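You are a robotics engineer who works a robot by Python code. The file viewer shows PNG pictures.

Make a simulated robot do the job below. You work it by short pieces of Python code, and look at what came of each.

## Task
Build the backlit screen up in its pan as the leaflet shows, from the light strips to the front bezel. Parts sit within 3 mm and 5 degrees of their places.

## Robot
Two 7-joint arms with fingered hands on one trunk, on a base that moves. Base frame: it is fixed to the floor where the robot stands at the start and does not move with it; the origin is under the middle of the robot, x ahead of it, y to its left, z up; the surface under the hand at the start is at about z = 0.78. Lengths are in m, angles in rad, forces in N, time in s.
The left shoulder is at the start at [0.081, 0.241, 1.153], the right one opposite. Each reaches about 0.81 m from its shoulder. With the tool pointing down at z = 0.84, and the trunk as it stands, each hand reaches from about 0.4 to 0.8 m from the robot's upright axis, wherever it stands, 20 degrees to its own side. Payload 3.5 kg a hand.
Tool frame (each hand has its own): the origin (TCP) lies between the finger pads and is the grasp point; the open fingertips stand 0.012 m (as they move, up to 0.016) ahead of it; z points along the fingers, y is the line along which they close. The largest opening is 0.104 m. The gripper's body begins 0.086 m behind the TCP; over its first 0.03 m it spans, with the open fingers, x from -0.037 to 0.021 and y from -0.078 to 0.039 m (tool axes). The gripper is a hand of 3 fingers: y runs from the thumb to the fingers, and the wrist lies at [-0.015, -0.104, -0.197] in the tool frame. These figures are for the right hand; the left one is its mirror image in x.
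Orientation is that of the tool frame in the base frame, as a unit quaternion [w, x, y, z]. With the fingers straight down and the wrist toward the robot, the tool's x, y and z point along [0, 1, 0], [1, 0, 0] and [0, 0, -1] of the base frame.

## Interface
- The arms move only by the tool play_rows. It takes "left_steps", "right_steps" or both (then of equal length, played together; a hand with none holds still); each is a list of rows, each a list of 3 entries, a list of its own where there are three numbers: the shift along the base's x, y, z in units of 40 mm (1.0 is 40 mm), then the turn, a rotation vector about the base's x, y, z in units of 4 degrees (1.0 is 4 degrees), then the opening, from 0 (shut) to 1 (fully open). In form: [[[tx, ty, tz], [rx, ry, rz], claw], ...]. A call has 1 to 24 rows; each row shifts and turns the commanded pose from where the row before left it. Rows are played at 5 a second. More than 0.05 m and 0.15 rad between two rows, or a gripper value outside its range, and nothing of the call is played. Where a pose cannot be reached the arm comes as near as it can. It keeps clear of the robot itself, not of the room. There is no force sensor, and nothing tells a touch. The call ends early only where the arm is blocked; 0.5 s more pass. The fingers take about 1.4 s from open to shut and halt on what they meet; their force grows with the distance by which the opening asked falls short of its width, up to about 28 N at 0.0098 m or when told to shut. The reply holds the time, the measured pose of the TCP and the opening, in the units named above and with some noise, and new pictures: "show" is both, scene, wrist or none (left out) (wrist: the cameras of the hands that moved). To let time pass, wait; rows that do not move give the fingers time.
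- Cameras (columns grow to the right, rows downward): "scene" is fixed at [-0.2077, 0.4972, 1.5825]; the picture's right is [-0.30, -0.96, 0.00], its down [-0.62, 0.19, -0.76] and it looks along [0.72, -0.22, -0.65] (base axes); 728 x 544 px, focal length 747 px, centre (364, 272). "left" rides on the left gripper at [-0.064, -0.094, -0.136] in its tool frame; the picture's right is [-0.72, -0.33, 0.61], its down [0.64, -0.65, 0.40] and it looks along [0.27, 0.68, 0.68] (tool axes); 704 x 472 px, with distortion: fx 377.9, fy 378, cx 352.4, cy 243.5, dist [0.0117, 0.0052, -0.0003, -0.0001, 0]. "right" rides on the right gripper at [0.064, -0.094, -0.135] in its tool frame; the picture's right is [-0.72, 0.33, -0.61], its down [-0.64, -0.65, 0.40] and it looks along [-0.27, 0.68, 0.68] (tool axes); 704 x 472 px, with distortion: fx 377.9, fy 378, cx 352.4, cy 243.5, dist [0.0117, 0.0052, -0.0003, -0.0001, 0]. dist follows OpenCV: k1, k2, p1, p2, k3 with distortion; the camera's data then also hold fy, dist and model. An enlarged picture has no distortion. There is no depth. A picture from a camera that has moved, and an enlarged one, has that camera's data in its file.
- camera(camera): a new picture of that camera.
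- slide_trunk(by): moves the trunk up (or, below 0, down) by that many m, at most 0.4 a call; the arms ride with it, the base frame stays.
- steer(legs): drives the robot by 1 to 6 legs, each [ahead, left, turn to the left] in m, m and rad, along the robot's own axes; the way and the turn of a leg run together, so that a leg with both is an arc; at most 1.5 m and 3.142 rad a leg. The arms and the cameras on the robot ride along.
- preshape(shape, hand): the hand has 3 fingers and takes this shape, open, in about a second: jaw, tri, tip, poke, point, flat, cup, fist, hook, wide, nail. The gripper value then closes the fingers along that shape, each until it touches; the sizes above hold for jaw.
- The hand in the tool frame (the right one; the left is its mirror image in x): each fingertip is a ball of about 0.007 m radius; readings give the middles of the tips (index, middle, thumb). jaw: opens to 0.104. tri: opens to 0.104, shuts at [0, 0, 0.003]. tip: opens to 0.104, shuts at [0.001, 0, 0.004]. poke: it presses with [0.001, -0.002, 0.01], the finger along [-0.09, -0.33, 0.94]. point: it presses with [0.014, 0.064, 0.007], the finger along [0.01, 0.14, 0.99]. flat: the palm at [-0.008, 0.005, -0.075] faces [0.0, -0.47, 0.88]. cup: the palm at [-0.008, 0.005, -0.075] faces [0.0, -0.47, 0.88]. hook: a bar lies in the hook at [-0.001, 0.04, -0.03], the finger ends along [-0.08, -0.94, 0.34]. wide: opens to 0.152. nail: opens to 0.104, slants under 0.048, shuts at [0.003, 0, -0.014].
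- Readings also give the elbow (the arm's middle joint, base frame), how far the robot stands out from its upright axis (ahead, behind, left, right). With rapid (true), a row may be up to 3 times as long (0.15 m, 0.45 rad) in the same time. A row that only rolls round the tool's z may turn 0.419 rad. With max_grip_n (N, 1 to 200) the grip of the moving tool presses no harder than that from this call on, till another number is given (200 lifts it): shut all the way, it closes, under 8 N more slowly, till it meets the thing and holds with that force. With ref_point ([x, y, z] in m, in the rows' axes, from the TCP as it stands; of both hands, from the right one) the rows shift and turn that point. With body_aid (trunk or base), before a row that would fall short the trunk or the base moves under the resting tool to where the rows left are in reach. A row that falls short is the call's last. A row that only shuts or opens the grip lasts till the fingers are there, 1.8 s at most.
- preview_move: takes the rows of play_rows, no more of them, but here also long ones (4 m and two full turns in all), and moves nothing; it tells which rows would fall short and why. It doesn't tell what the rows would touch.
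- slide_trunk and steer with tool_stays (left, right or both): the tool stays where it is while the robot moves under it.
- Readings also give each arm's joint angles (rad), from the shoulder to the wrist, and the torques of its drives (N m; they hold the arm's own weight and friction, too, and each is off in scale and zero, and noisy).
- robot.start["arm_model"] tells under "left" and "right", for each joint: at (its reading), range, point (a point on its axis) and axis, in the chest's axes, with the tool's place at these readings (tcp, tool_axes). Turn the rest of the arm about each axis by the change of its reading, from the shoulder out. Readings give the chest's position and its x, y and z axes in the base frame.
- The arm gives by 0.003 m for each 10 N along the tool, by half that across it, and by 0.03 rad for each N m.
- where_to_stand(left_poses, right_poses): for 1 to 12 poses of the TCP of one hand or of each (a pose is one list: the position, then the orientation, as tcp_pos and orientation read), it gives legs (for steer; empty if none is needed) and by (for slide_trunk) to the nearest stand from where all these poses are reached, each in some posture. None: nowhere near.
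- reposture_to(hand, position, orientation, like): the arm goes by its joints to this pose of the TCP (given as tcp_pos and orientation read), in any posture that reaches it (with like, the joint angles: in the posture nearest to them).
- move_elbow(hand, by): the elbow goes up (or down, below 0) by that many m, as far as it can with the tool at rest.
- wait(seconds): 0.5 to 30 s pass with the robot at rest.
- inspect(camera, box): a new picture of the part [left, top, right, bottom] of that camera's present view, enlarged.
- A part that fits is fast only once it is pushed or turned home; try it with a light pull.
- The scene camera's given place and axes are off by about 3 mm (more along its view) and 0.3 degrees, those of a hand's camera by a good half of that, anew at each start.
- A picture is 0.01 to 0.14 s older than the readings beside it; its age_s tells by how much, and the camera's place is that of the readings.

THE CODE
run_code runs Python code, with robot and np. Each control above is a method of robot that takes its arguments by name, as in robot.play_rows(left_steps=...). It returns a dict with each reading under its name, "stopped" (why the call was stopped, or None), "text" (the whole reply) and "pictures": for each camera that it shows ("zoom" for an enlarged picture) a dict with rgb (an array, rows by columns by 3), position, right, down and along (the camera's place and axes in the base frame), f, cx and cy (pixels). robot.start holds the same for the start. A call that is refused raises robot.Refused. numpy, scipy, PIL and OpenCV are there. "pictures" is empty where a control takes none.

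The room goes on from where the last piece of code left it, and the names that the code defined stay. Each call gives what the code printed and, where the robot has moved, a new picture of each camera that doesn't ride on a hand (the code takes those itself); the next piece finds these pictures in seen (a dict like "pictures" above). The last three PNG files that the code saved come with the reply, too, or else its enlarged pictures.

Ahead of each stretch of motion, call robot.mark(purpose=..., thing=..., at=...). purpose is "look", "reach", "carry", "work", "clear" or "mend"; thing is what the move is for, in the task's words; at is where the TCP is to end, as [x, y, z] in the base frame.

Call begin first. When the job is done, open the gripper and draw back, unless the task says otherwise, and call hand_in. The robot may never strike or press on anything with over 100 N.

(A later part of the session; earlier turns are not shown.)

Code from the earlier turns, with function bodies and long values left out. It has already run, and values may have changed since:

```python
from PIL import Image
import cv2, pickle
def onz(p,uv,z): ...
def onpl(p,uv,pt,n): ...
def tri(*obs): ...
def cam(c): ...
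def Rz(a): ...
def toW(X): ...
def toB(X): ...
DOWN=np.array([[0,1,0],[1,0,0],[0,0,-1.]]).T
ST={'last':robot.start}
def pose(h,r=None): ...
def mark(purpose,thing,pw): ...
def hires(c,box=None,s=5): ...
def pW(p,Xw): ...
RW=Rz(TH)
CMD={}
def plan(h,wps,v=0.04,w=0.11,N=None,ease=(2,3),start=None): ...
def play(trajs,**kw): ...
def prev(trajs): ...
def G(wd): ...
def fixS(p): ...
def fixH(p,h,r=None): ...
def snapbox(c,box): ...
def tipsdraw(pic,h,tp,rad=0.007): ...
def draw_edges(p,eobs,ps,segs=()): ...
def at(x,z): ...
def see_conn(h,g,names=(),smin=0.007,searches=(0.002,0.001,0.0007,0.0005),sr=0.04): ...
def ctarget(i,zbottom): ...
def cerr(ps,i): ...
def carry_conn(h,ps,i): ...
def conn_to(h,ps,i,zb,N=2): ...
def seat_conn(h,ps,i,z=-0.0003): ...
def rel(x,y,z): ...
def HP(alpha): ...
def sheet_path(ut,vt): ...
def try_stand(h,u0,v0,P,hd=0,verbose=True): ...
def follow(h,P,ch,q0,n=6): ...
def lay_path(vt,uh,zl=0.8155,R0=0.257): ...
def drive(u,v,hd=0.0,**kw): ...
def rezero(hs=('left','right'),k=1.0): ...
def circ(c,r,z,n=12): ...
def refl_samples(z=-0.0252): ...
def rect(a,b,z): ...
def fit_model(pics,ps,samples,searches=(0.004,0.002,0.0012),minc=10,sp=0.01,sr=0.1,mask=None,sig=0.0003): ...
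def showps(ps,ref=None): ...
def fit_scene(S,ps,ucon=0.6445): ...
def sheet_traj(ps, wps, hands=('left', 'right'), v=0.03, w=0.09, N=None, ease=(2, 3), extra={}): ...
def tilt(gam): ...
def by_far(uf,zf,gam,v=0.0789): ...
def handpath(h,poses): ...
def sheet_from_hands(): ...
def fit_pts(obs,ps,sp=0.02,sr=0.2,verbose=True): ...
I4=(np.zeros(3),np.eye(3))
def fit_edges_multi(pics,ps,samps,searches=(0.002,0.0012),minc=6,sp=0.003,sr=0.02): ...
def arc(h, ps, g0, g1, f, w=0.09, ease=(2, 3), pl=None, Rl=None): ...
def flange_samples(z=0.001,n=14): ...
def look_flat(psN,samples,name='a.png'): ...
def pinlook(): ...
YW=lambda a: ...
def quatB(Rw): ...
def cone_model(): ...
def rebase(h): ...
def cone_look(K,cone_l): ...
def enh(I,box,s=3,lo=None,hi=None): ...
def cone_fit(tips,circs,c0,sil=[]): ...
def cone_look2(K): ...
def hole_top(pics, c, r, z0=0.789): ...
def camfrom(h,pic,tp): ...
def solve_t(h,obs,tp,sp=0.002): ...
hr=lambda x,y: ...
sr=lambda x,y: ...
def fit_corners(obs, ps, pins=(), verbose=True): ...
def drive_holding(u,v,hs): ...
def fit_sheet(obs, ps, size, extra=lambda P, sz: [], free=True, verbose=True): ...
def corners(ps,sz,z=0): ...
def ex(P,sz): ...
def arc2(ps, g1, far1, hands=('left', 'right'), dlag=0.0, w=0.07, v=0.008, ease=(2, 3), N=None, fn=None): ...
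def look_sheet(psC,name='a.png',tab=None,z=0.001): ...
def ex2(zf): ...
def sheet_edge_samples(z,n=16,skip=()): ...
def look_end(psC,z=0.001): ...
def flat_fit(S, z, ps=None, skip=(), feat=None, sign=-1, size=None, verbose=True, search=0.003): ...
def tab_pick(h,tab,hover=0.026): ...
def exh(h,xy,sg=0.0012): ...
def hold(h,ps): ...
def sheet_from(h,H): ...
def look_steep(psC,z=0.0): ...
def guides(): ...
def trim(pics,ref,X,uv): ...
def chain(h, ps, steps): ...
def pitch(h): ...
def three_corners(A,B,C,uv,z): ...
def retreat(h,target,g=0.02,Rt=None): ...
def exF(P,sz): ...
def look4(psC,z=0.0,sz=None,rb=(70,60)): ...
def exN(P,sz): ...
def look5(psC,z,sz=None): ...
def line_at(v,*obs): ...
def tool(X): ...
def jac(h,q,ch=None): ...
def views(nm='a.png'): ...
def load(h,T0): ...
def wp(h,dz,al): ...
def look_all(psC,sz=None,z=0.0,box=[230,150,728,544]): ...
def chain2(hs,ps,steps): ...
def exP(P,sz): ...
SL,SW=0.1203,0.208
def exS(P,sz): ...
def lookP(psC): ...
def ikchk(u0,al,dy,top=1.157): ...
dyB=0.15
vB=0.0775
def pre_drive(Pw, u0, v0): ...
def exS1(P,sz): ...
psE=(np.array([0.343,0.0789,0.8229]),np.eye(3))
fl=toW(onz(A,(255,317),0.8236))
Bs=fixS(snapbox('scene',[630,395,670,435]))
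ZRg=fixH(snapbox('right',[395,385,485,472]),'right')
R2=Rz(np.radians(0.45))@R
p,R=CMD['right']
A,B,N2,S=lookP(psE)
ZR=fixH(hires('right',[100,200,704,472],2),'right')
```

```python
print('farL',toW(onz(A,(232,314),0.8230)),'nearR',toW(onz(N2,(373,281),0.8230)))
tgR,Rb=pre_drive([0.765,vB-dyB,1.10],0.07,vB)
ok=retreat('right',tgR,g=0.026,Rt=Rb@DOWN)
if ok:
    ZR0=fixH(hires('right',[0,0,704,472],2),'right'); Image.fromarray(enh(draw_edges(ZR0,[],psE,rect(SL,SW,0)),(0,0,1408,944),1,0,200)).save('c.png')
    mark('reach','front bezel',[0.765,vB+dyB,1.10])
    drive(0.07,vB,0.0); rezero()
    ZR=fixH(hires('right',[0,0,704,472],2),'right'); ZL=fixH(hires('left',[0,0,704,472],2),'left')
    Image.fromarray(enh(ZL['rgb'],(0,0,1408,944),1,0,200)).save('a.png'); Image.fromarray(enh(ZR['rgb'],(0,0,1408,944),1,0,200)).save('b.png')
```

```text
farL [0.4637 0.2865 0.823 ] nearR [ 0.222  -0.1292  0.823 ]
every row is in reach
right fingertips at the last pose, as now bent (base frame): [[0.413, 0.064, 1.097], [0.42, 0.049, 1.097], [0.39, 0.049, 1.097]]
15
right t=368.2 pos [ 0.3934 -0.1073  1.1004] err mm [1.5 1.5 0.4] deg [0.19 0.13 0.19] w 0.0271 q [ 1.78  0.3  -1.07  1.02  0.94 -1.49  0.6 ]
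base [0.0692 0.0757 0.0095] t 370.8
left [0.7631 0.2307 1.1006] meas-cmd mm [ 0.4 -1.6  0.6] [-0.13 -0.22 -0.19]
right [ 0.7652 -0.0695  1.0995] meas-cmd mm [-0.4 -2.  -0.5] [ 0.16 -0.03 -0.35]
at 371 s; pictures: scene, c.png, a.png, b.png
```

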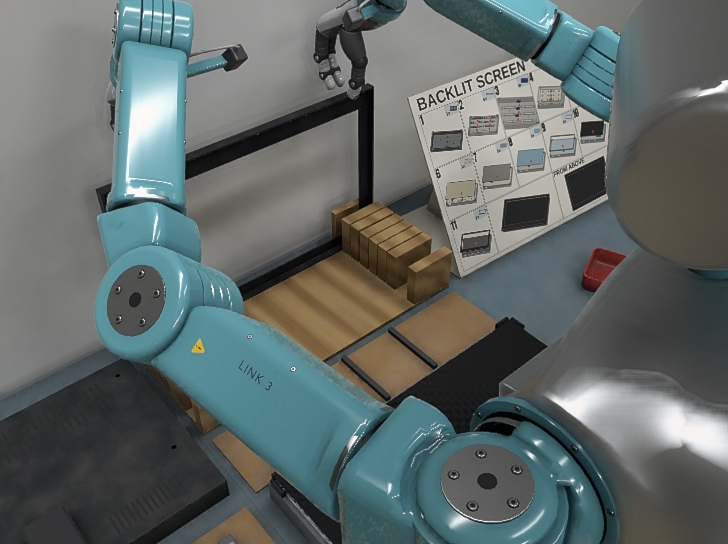

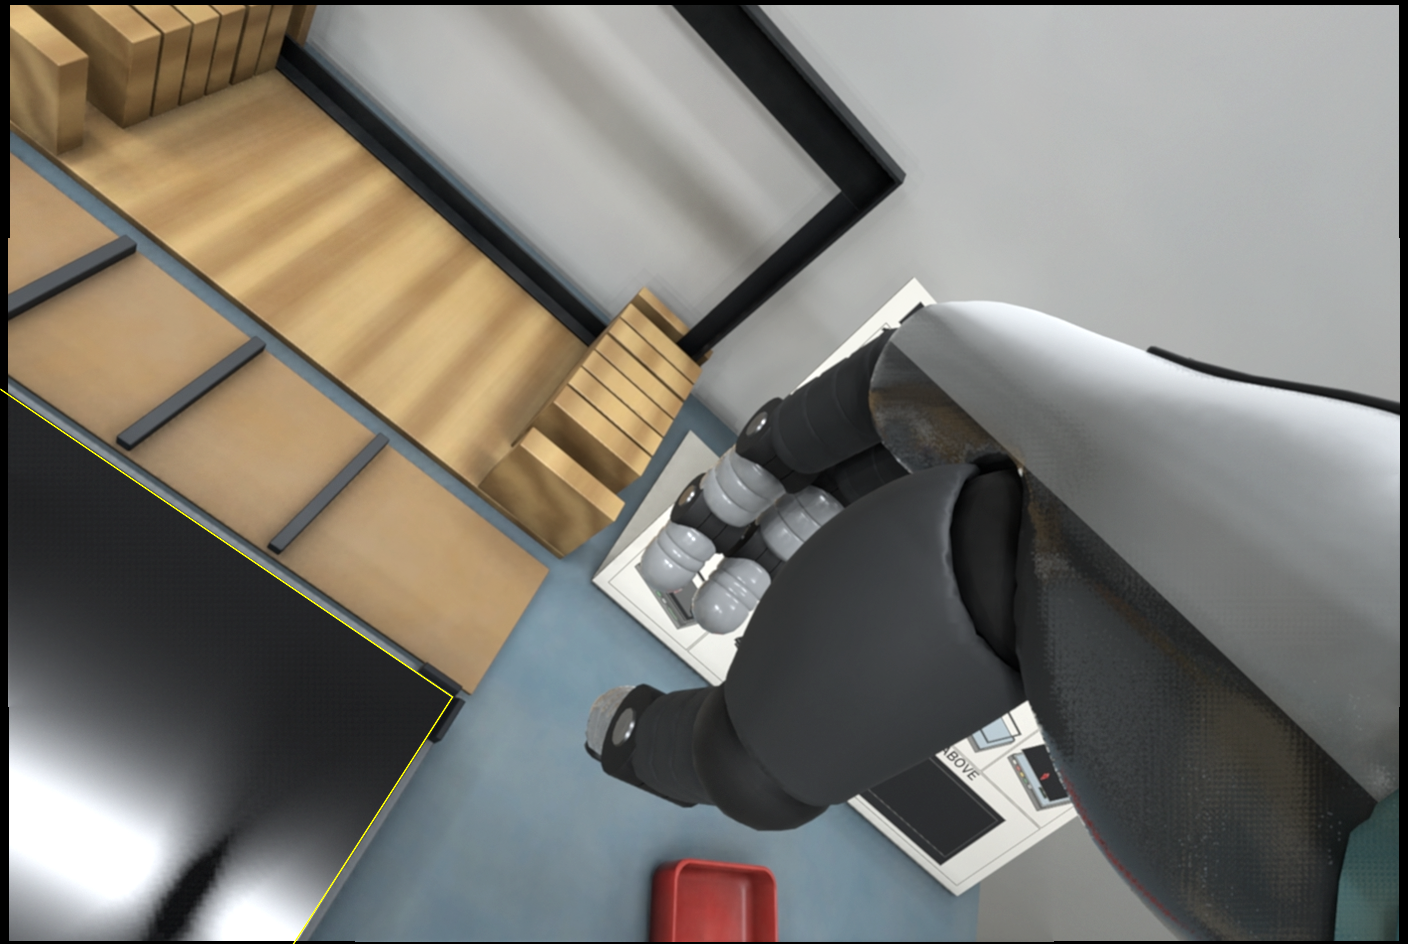

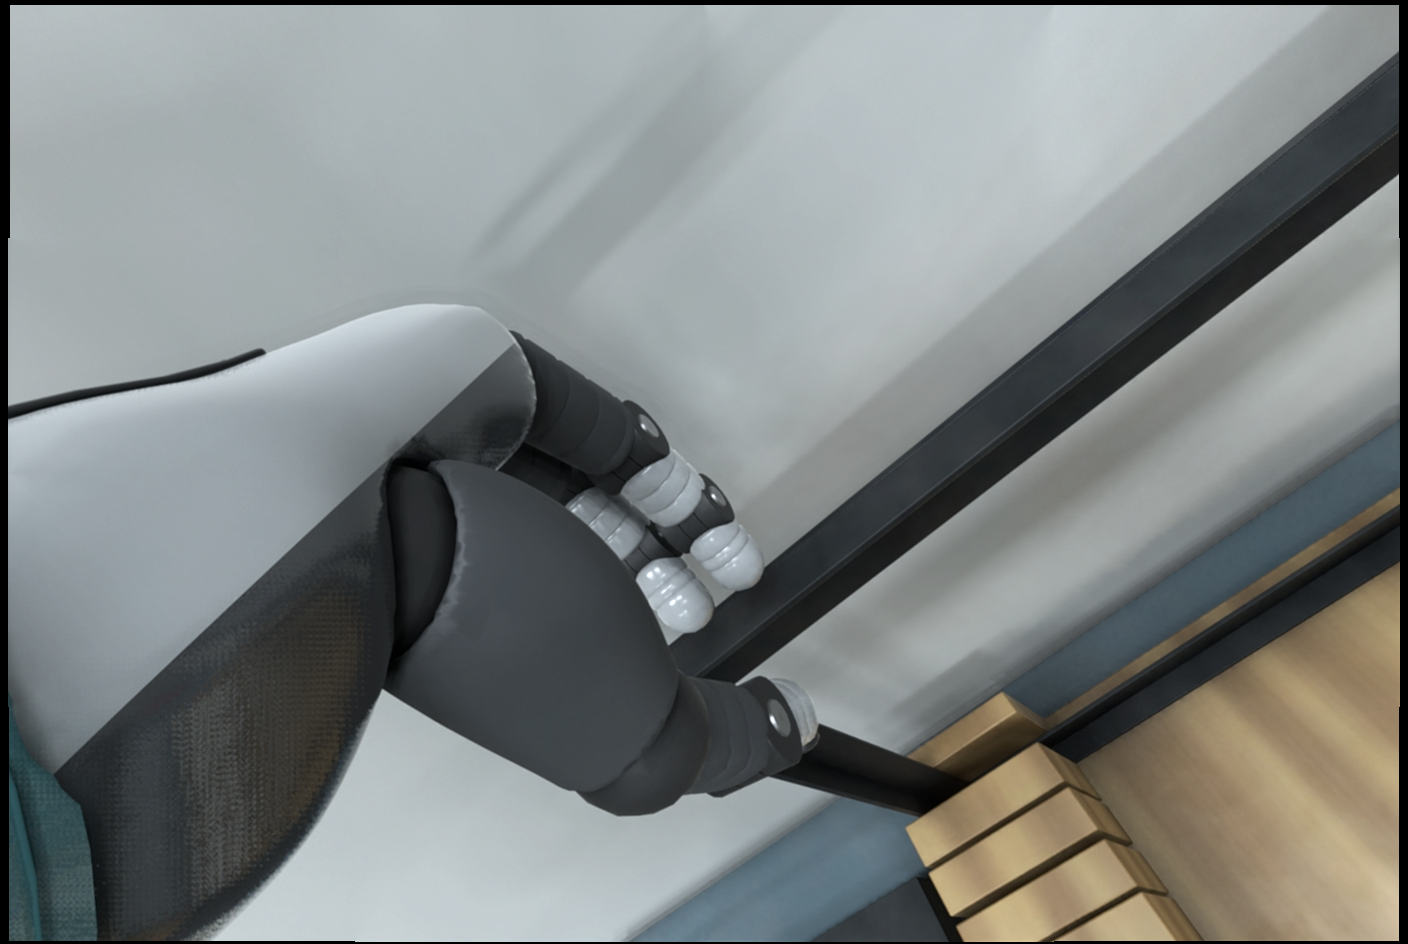

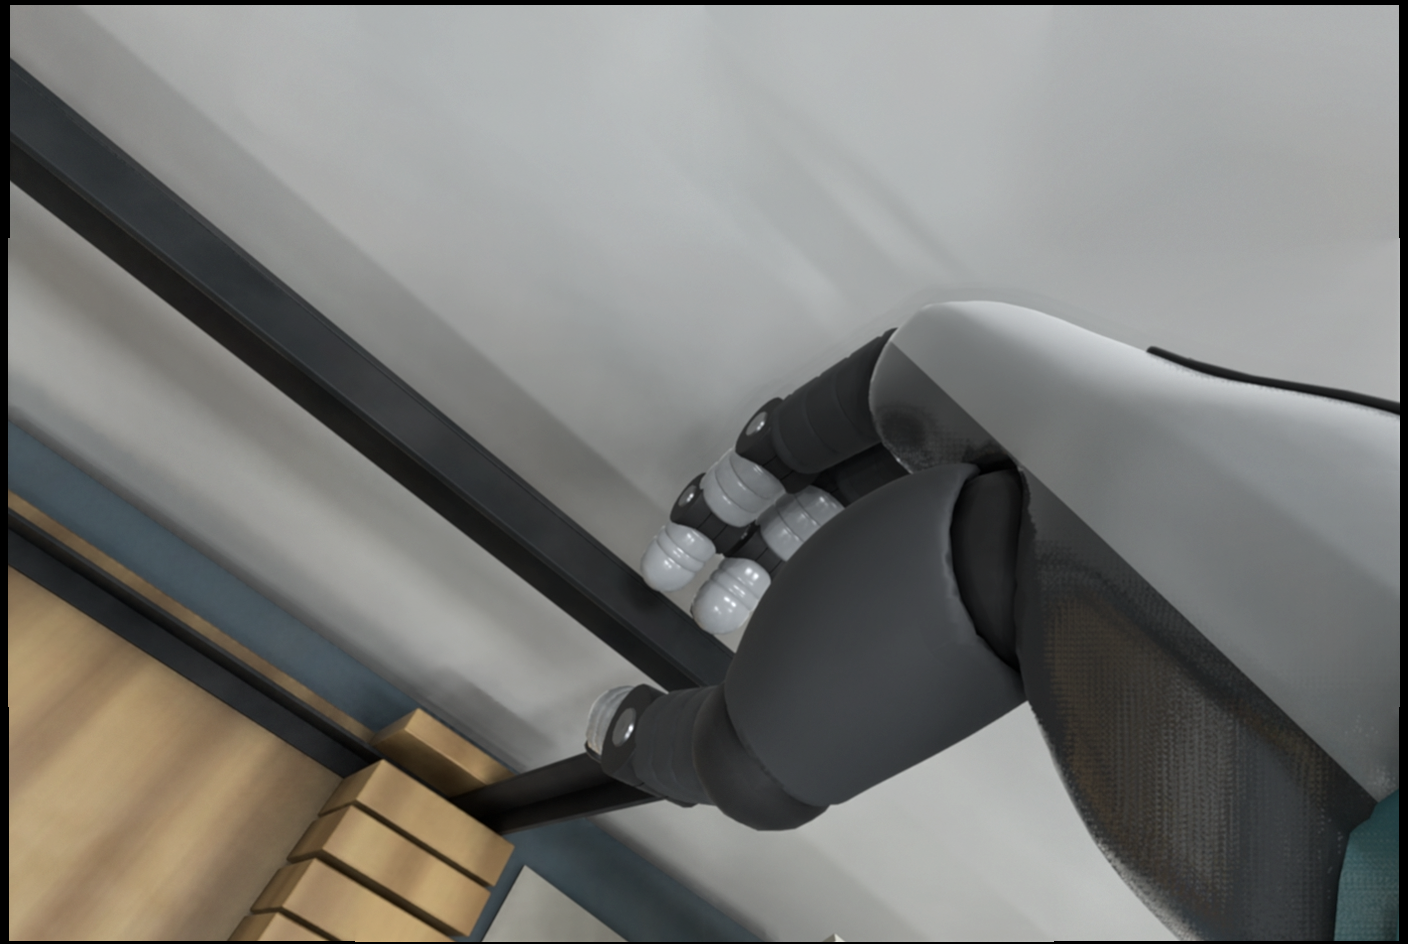

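```python
Sn=fixS(hires('scene',[150,0,420,300],3))
def projmany(p,Xw):
    Xb=Xw@RW.T; d=Xb-p['position']; x=d@np.array(p['right']); y=d@np.array(p['down']); z=d@np.array(p['along'])
    return p['cx']+p['f']*x/z, p['cy']+p['f']*y/z
def ortho(p,u,vs,zs):
    V,Z_=np.meshgrid(vs,zs); X=np.stack([np.full(V.shape,u),V,Z_],-1).reshape(-1,3); a,b=projmany(p,X)
    g=np.array(p['rgb']).astype(np.float32).mean(2); return cv2.remap(g,a.reshape(V.shape).astype(np.float32),b.reshape(V.shape).astype(np.float32),cv2.INTER_LINEAR,borderValue=0)
vs=np.arange(0.25,-0.10,-0.001); zs=np.arange(1.2,0.78,-0.001)
ims=[np.hstack([ortho(p,u,vs,zs) for p in (ZL,ZR,Sn,ZR0)]) for u in (0.845,0.865)]
I=np.vstack(ims); Image.fromarray(np.clip((I-80)/(170-80)*255,0,255).astype(np.uint8)).save('a.png')
```

```text
at 371 s; pictures: a.png
```

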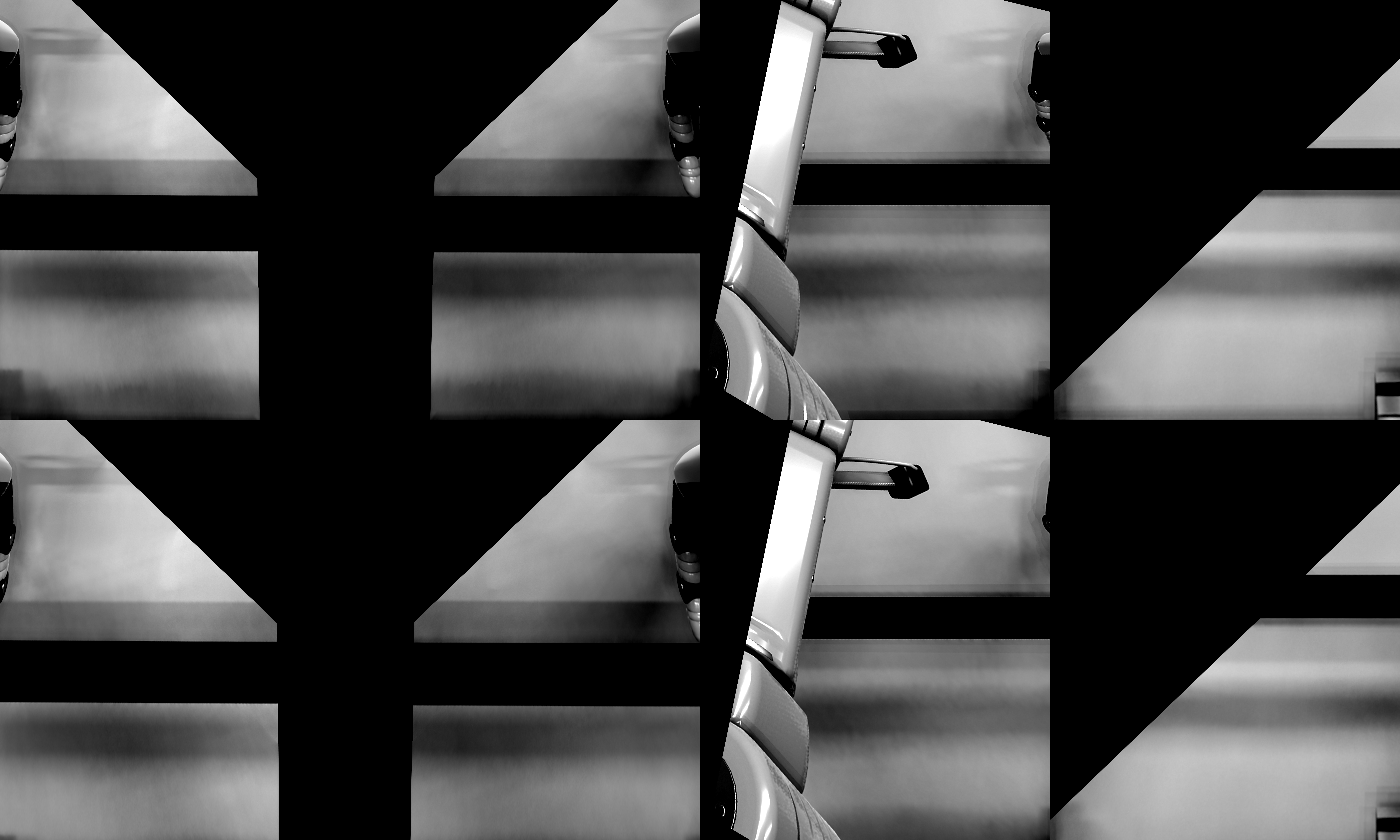

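```python
vs=np.arange(0.13,0.03,-0.001); zs=np.arange(1.07,0.86,-0.0005)
for u in (0.839,0.842,0.845,0.848):
    pr={n:ortho(p,u,vs,zs) for n,p in (('L',ZL),('R',ZR),('S',Sn))}
    out=[]
    for n,I in pr.items():
        c=np.array([np.median(r[r>0]) if (r>0).sum()>10 else np.nan for r in I]); g=np.gradient(cv2.GaussianBlur(c.astype(np.float32)[:,None],(1,5),1)[:,0]); k=(zs>1.030)&(zs<1.056); 
        k2=(zs>0.885)&(zs<0.925); g2=np.gradient(cv2.GaussianBlur(c.astype(np.float32)[:,None],(1,31),6)[:,0])
        gg=np.where(k&(c>90)&(np.roll(c,-4)>90),g,0)
        out.append((n,round(zs[np.nanargmin(gg)],4),round(zs[np.nanargmax(np.where(k2,g2,-9))],4)))
    print(u,out)
E1=fixH(snapbox('left',[380,200,500,300]),'left'); E2=fixH(snapbox('right',[210,210,330,310]),'right')
bz=[((0.7842,-0.14,1.0662),(0.7842,0.2965,1.0662)),((0.7979,-0.14,1.0662),(0.7979,0.2965,1.0662)),((0.7842,-0.14,1.0637),(0.7842,0.2965,1.0637))]
Image.fromarray(np.vstack([np.hstack([enh(X['rgb'],(0,0,704,474),1,0,120) for X in (E1,E2)]),np.hstack([draw_edges(dict(X,rgb=enh(X['rgb'],(0,0,704,474),1,0,120)),[],I4,bz) for X in (E1,E2)])])).save('a.png')
Zs=fixS(snapbox('scene',[305,50,385,120])); Image.fromarray(draw_edges(dict(Zs,rgb=tipsdraw(Zs,'right',pose('right'))),[],I4,bz)).save('b.png')
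```

```text
0.839 [('L', np.float64(1.0475), np.float64(0.91)), ('R', np.float64(1.0485), np.float64(0.912)), ('S', np.float64(1.045), np.float64(0.906))]
0.842 [('L', np.float64(1.044), np.float64(0.904)), ('R', np.float64(1.045), np.float64(0.9065)), ('S', np.float64(1.043), np.float64(0.9035))]
0.845 [('L', np.float64(1.0405), np.float64(0.8985)), ('R', np.float64(1.042), np.float64(0.9005)), ('S', np.float64(1.041), np.float64(0.9015))]
0.848 [('L', np.float64(1.0375), np.float64(0.893)), ('R', np.float64(1.0385), np.float64(0.8945)), ('S', np.float64(1.0395), np.float64(0.899))]
at 371 s; pictures: a.png, b.png
```

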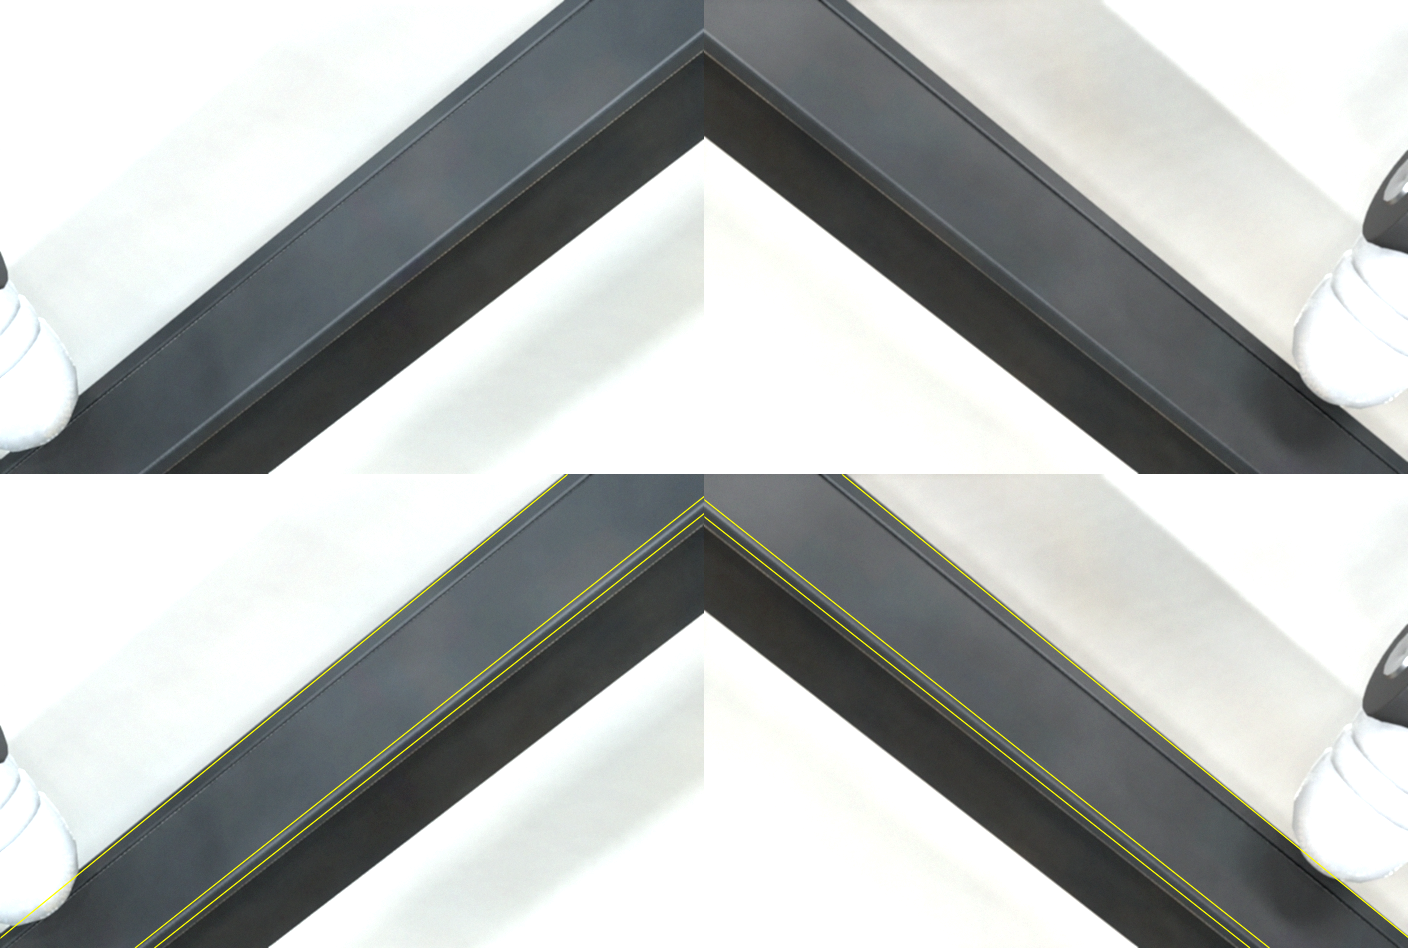

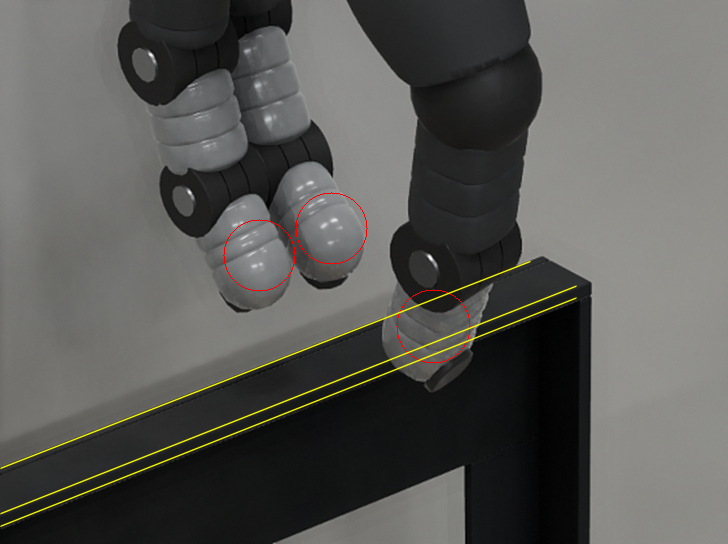

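```python
gB={'left':np.array([0.7890,vB+dyB,1.0672]),'right':np.array([0.7890,vB-dyB,1.0672])}
mark('reach','front bezel',gB['left'])
T={h:plan(h,[(gB[h]+[-0.0005,0,0.018],HP(4),G(0.023),0.010),(gB[h],HP(4),G(0.022))],N=7,ease=(1,3)) for h in gB}
print(np.round([t[0] for t in T['left']],4))
o=prev(T)
def viewsB(nm='a.png'):
    a=fixS(snapbox('scene',[295,60,385,130])); c=fixH(snapbox('right',[240,230,400,390]),'right'); d=fixH(snapbox('left',[305,230,465,390]),'left')
    Image.fromarray(np.vstack([np.hstack([enh(X['rgb'],(0,0,704,474),1,0,190) for X in (d,c)]),np.pad(enh(a['rgb'],(0,0,728,544),1,0,170),((0,0),(680,0),(0,0)))])).save(nm); return a,c,d
if 'every row' in o['text']:
    play(T); print(ST['last']['left_fingertips'],ST['last']['right_fingertips'])
    T0={h:np.array(ST['last'][h+'_joint torques']) for h in ('left','right')}
    a,c,d=viewsB()
    Image.fromarray(np.hstack([draw_edges(dict(X,rgb=enh(tipsdraw(X,h,pose(h)),(0,0,704,474),1,0,190)),[],I4,bz) for X,h in ((d,'left'),(c,'right'))])).save('b.png')
```

```text
[[0.7671 0.2302 1.0982]
 [0.775  0.2292 1.0934]
 [0.7827 0.2282 1.0885]
 [0.7879 0.2276 1.081 ]
 [0.7888 0.2275 1.0741]
 [0.7889 0.2275 1.0695]
 [0.789  0.2275 1.0672]]
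every row is in reach
left fingertips at the last pose, as now bent (base frame): [[0.657, 0.52, 1.065], [0.65, 0.536, 1.065], [0.617, 0.509, 1.063]]
right fingertips at the last pose, as now bent (base frame): [[0.769, 0.255, 1.065], [0.776, 0.239, 1.065], [0.734, 0.233, 1.062]]
left t=373.4 pos [0.7874 0.2275 1.0662] err mm [-1.6 -0.  -1. ] deg [-0.02 -0.13  0.04] w 0.0218 q [ 1.62  0.22 -0.88  1.    0.68 -1.44  0.54]
right t=373.4 pos [ 0.7879 -0.0717  1.0656] err mm [-1.1  0.8 -1.6] deg [-0.18 -0.1   0.13] w 0.0223 q [ 1.7   0.31 -1.09  1.03  0.86 -1.37  0.62]
[[-0.0059, 0.0183, 0.004], [0.0107, 0.0193, 0.0046], [0.0001, -0.0198, 0.0031]] [[0.0063, 0.018, 0.0037], [-0.0108, 0.0179, 0.0041], [0.0, -0.0189, 0.0034]]
at 373 s; pictures: scene, a.png, b.png
```

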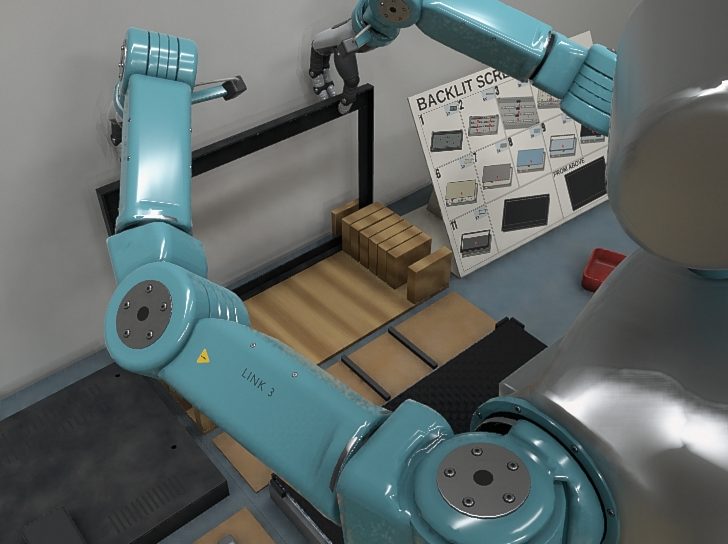

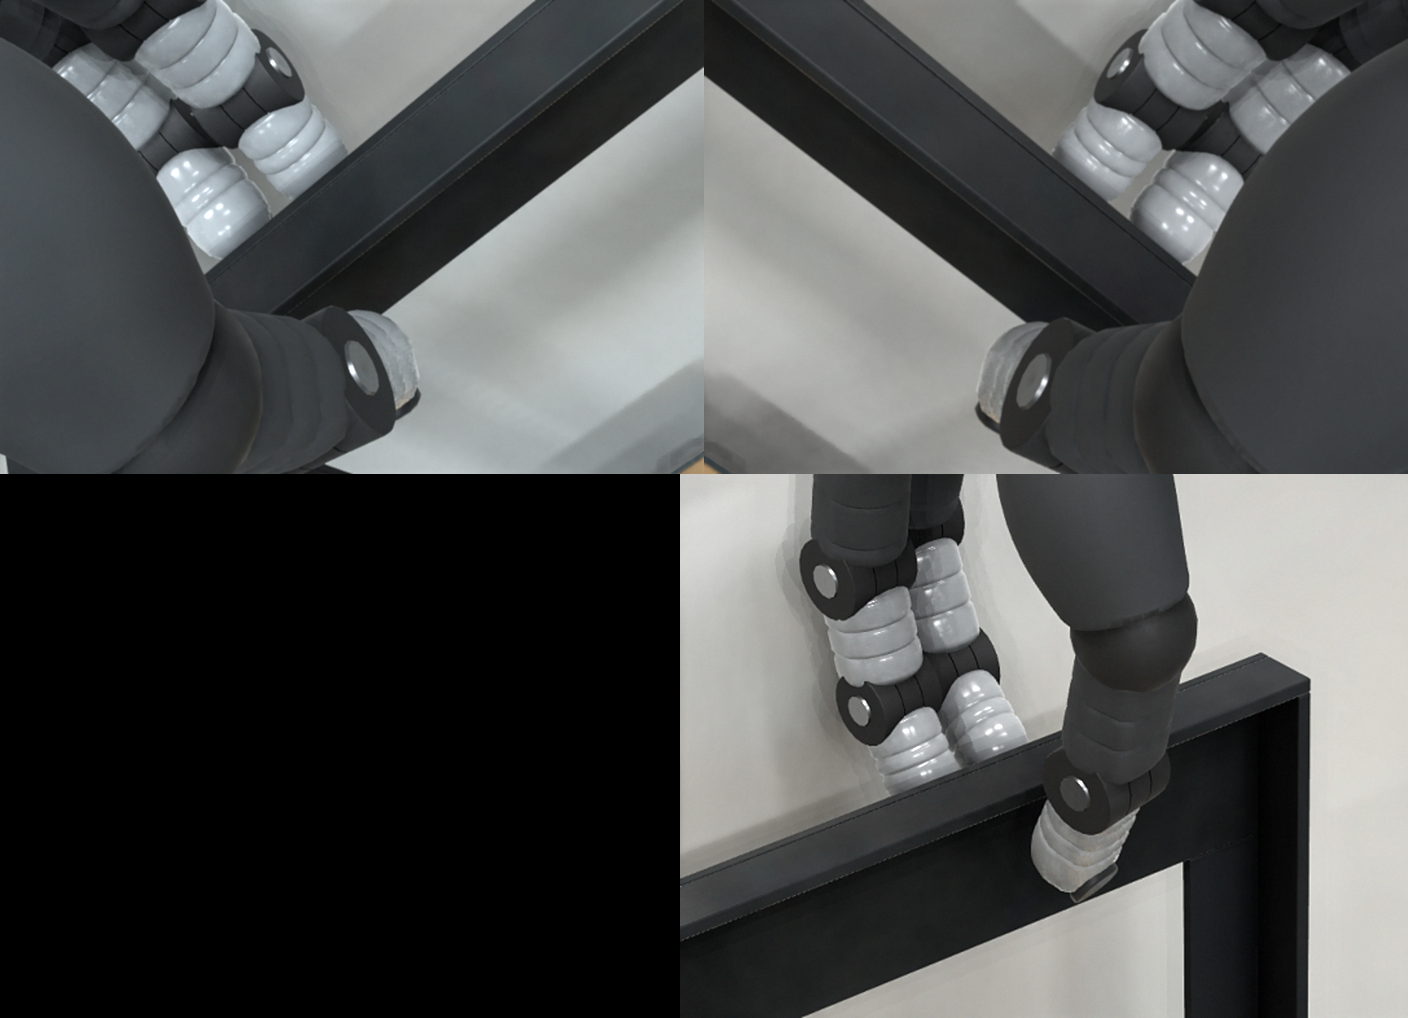

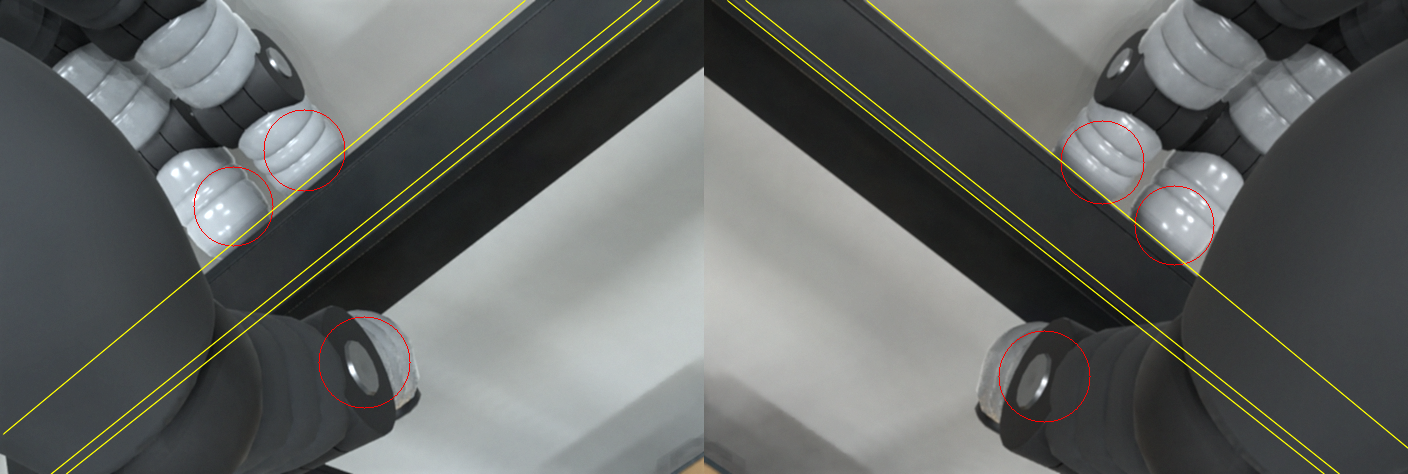

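```python
play({'left':[(gB['left']+[0.001,0,0.0003],HP(2),0.0)],'right':[(gB['right']+[0.001,0,0.0008],HP(2),0.0)]},max_grip_n=200)
print(ST['last']['left_fingertips'],ST['last']['right_fingertips'],load('left',T0),load('right',T0))
a,c,d=viewsB()
```

```text
left t=374.1 pos [0.7897 0.2268 1.0679] err mm [-0.3 -0.7  0.4] deg [-0.13  0.12  0.03] w 0.0098 q [ 1.65  0.2  -0.87  0.92  0.7  -1.44  0.5 ]
right t=374.1 pos [ 0.7881 -0.0717  1.0683] err mm [-1.9  0.8  0.3] deg [ 0.21 -0.19  0.1 ] w 0.0088 q [ 1.72  0.28 -1.08  0.96  0.88 -1.38  0.58]
[[-0.0059, 0.0126, 0.0048], [0.0101, 0.0129, 0.0041], [0.0, -0.0144, 0.0033]] [[0.0063, 0.0118, 0.0045], [-0.0106, 0.0118, 0.0044], [-0.0004, -0.0152, 0.0048]] [-1.4  0.8  0.1] [-0.7 -1.1  0. ]
at 374 s; pictures: scene, a.png
```

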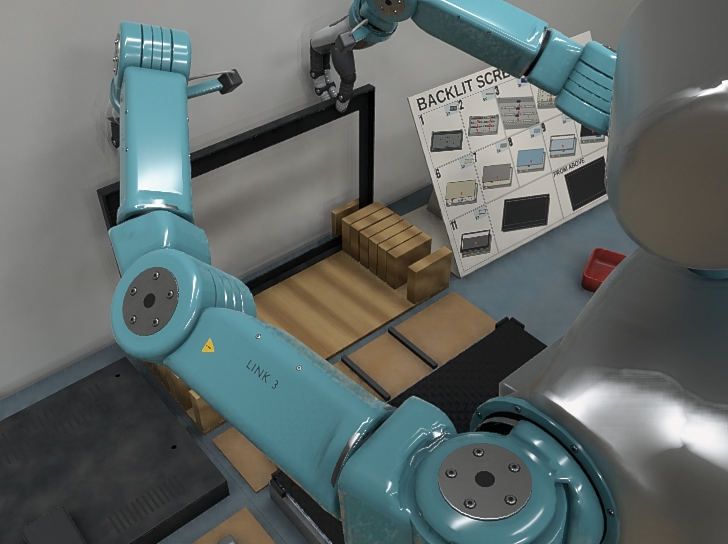

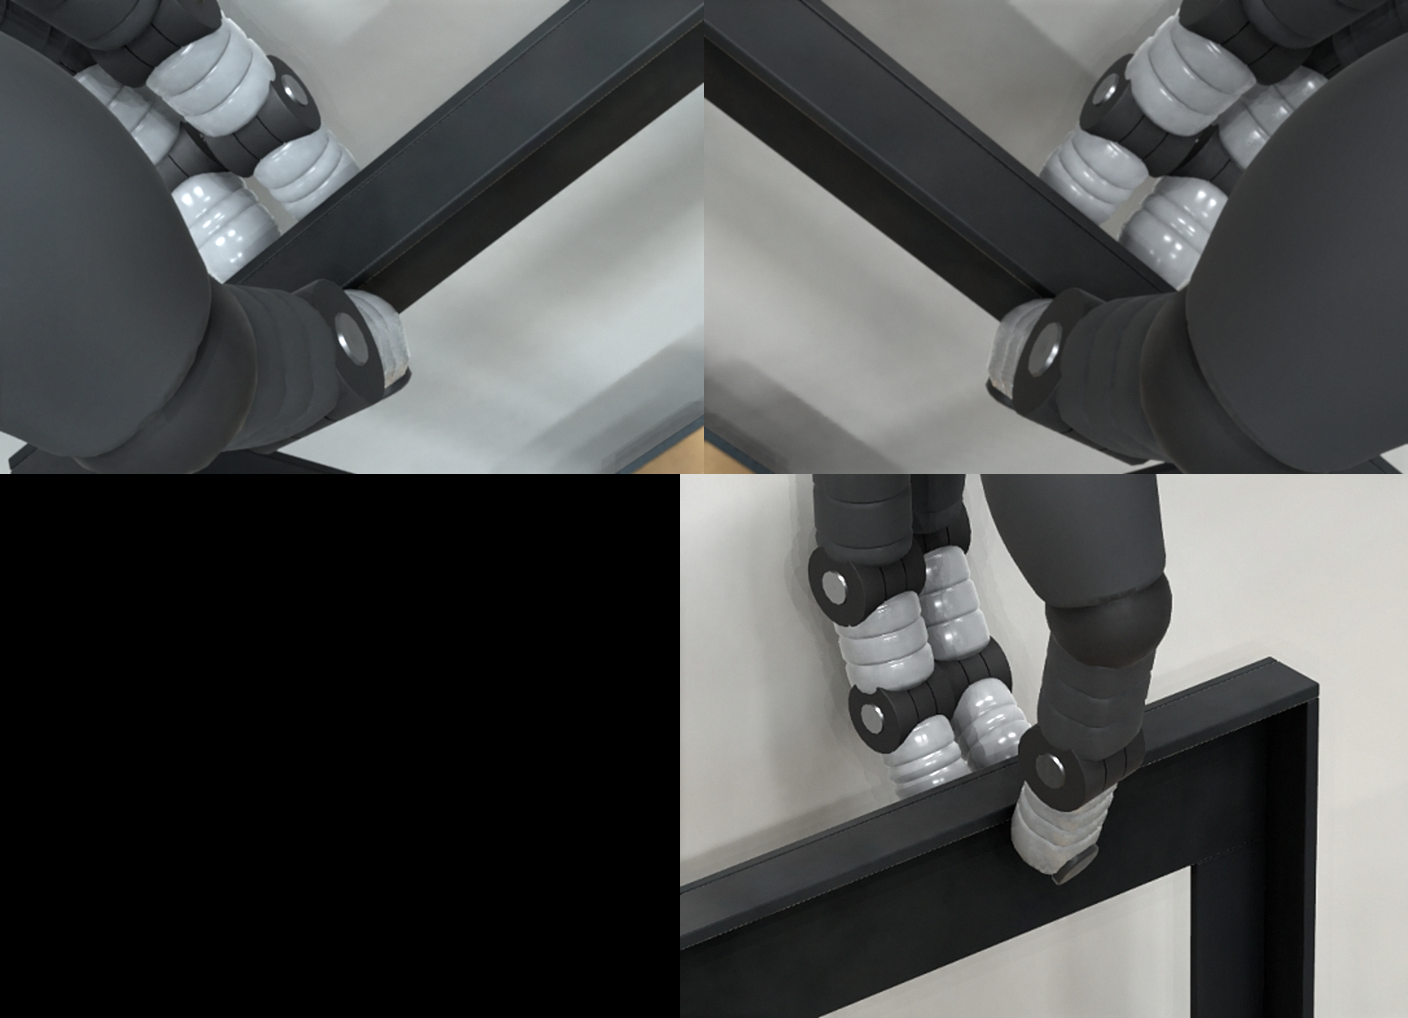

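```python
P0={h:CMD[h][0].copy() for h in ('left','right')}
mark('carry','front bezel',[0.193,0.229,0.818])
play({h:plan(h,[(P0[h]+[0,0,0.042],HP(1),0.0)],N=5,ease=(2,1)) for h in ('left','right')})
print(ST['last']['left_fingertips'],ST['last']['right_fingertips'],load('left',T0),load('right',T0))
def viewsB(nm='a.png'):
    uv=pW(fixS(cam('scene')),pose('right')[0]); x=int(np.clip(uv[0]-45,0,638)); y=int(np.clip(uv[1]-40,0,474))
    a=fixS(snapbox('scene',[x,y,x+90,y+70])); c=fixH(snapbox('right',[240,230,400,390]),'right'); d=fixH(snapbox('left',[305,230,465,390]),'left')
    Image.fromarray(np.vstack([np.hstack([enh(X['rgb'],(0,0,704,474),1,0,190) for X in (d,c)]),np.pad(enh(a['rgb'],(0,0,728,544),1,0,170),((0,0),(680,0),(0,0)))])).save(nm); return a,c,d
a,c,d=viewsB()
```

```text
left t=375.5 pos [0.7889 0.2272 1.1101] err mm [-1.1 -0.3  0.6] deg [-0.2  -0.37  0.35] w 0.0072 q [ 1.75  0.14 -0.85  0.8   0.72 -1.48  0.45]
right t=375.5 pos [ 0.7881 -0.0736  1.1098] err mm [-1.9 -1.1 -0.2] deg [-0.   -0.24 -0.06] w 0.008 q [ 1.82  0.22 -1.06  0.82  0.91 -1.43  0.51]
[[-0.0071, 0.0112, 0.0042], [0.0116, 0.0122, 0.0024], [0.0, -0.0123, 0.0041]] [[0.01, 0.01, 0.0036], [-0.0099, 0.0094, 0.0026], [0.0012, -0.0129, 0.0025]] [-0.9 -2.2  0.9] [-1.3  2.1 -0. ]
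at 376 s; pictures: scene, a.png
```

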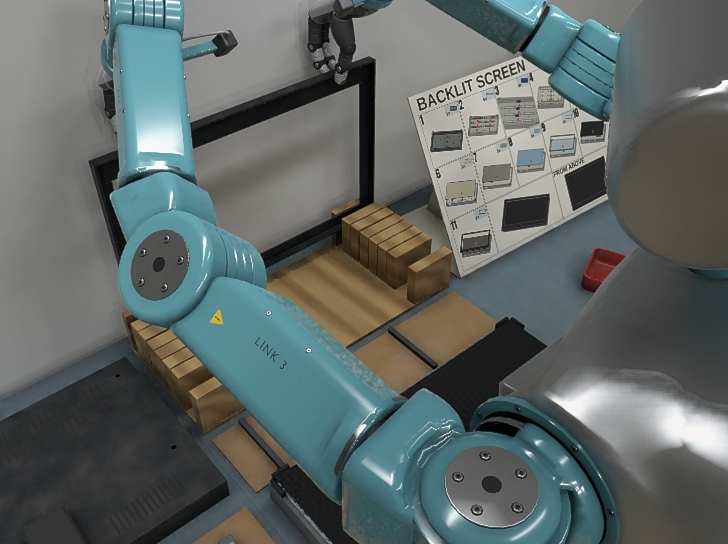

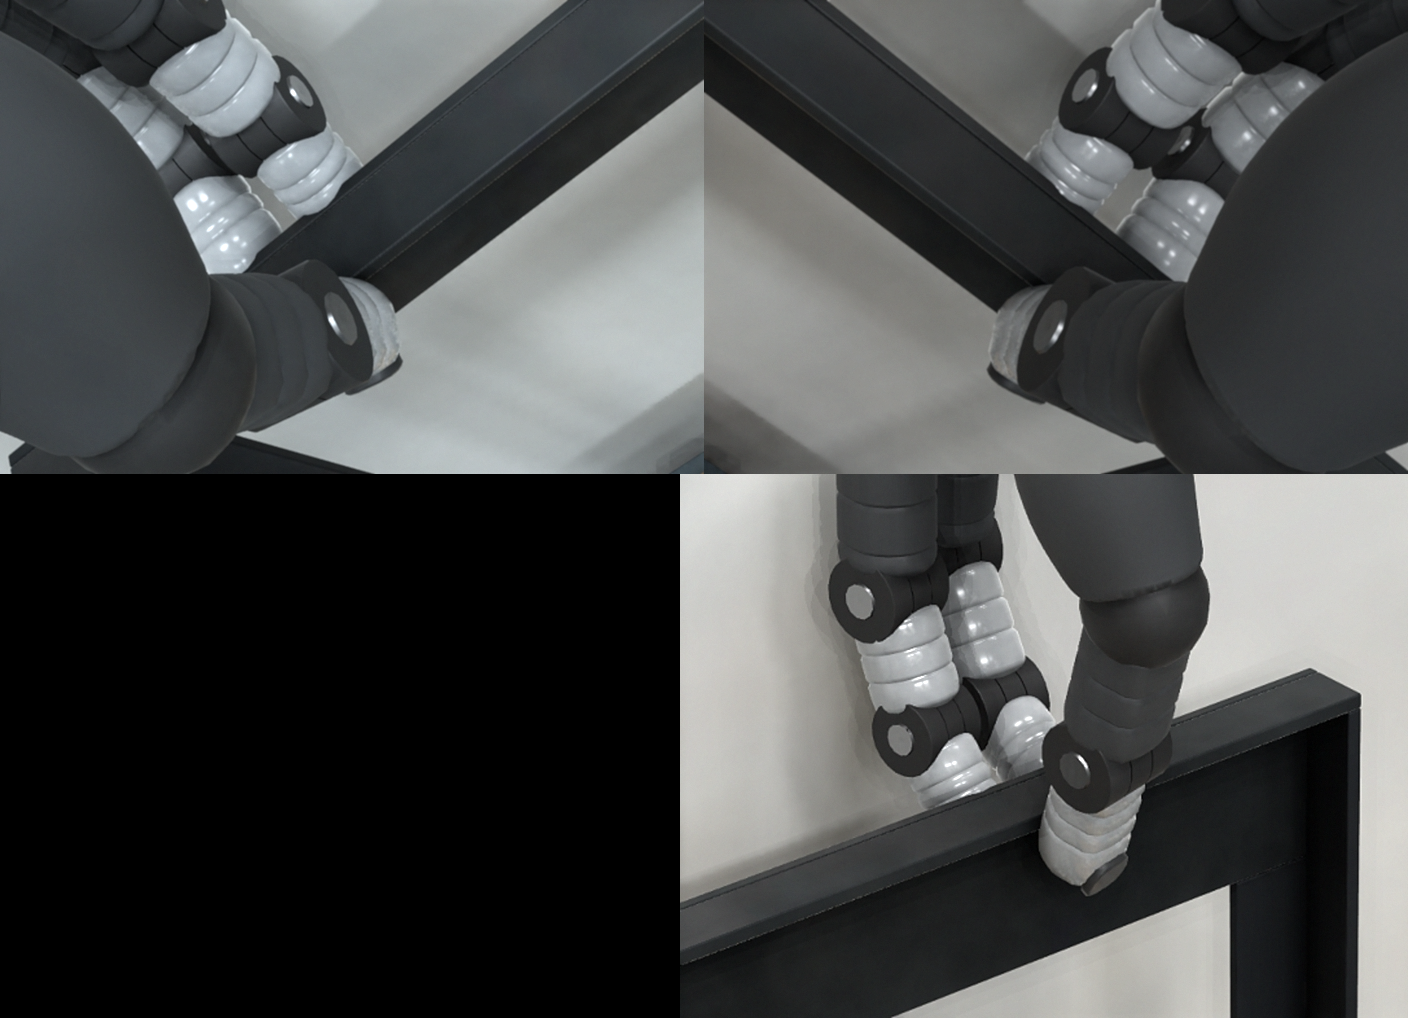

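```python
T={h:plan(h,[(P0[h]+[-0.001,0,0.070],HP(1),0.0,0.01),(P0[h]+[-0.006,0,0.088],HP(1),0.0)],N=6,ease=(1,3)) for h in ('left','right')}
o=prev(T)
if 'every row' in o['text']:
    play(T); print(ST['last']['left_fingertips'],ST['last']['right_fingertips'])
    SL,SW=0.1402,0.2190; DB=0.014
    psB0=(np.array([0.784+0.007,0.0775,1.0662+0.088-SL]),tilt(0))   # frame on the outer face; skirt toward -z
    bezsegs=lambda: rect(SL,SW,0)+rect(SL,SW,-DB)
    S6c=fixS(hires('scene',[60,0,440,380],4))
    Image.fromarray(enh(draw_edges(S6c,[],psB0,bezsegs()),(0,0,1520,1520),1,0,200)).save('b.png')
    ZR=fixH(hires('right',[0,0,704,472],2),'right'); ZL=fixH(hires('left',[0,0,704,472],2),'left')
    Image.fromarray(np.vstack([enh(draw_edges(X,[],psB0,bezsegs()),(0,400,1408,944),1,0,200) for X in (ZL,ZR)])).save('c.png')
    a,c,d=viewsB()
```

```text
every row is in reach
left fingertips at the last pose, as now bent (base frame): [[0.644, 0.513, 1.152], [0.638, 0.53, 1.153], [0.619, 0.51, 1.152]]
right fingertips at the last pose, as now bent (base frame): [[0.753, 0.253, 1.152], [0.761, 0.234, 1.153], [0.736, 0.235, 1.152]]
left t=377.2 pos [0.7829 0.2271 1.158 ] err mm [-1.1 -0.4  2.5] deg [-0.23 -0.53  0.29] w 0.0074 q [ 1.86  0.1  -0.82  0.7   0.73 -1.52  0.4 ]
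right t=377.2 pos [ 0.7808 -0.072   1.155 ] err mm [-3.2  0.5 -1. ] deg [ 0.03 -0.08  0.2 ] w 0.0068 q [ 1.91  0.17 -1.03  0.72  0.93 -1.48  0.45]
[[-0.0067, 0.0086, 0.003], [0.0116, 0.0097, 0.0023], [-0.0003, -0.0057, -0.0003]] [[0.0066, 0.0088, 0.0035], [-0.01, 0.0088, 0.0032], [0.0019, -0.0054, 0.0]]
at 377 s; pictures: scene, b.png, c.png, a.png
```

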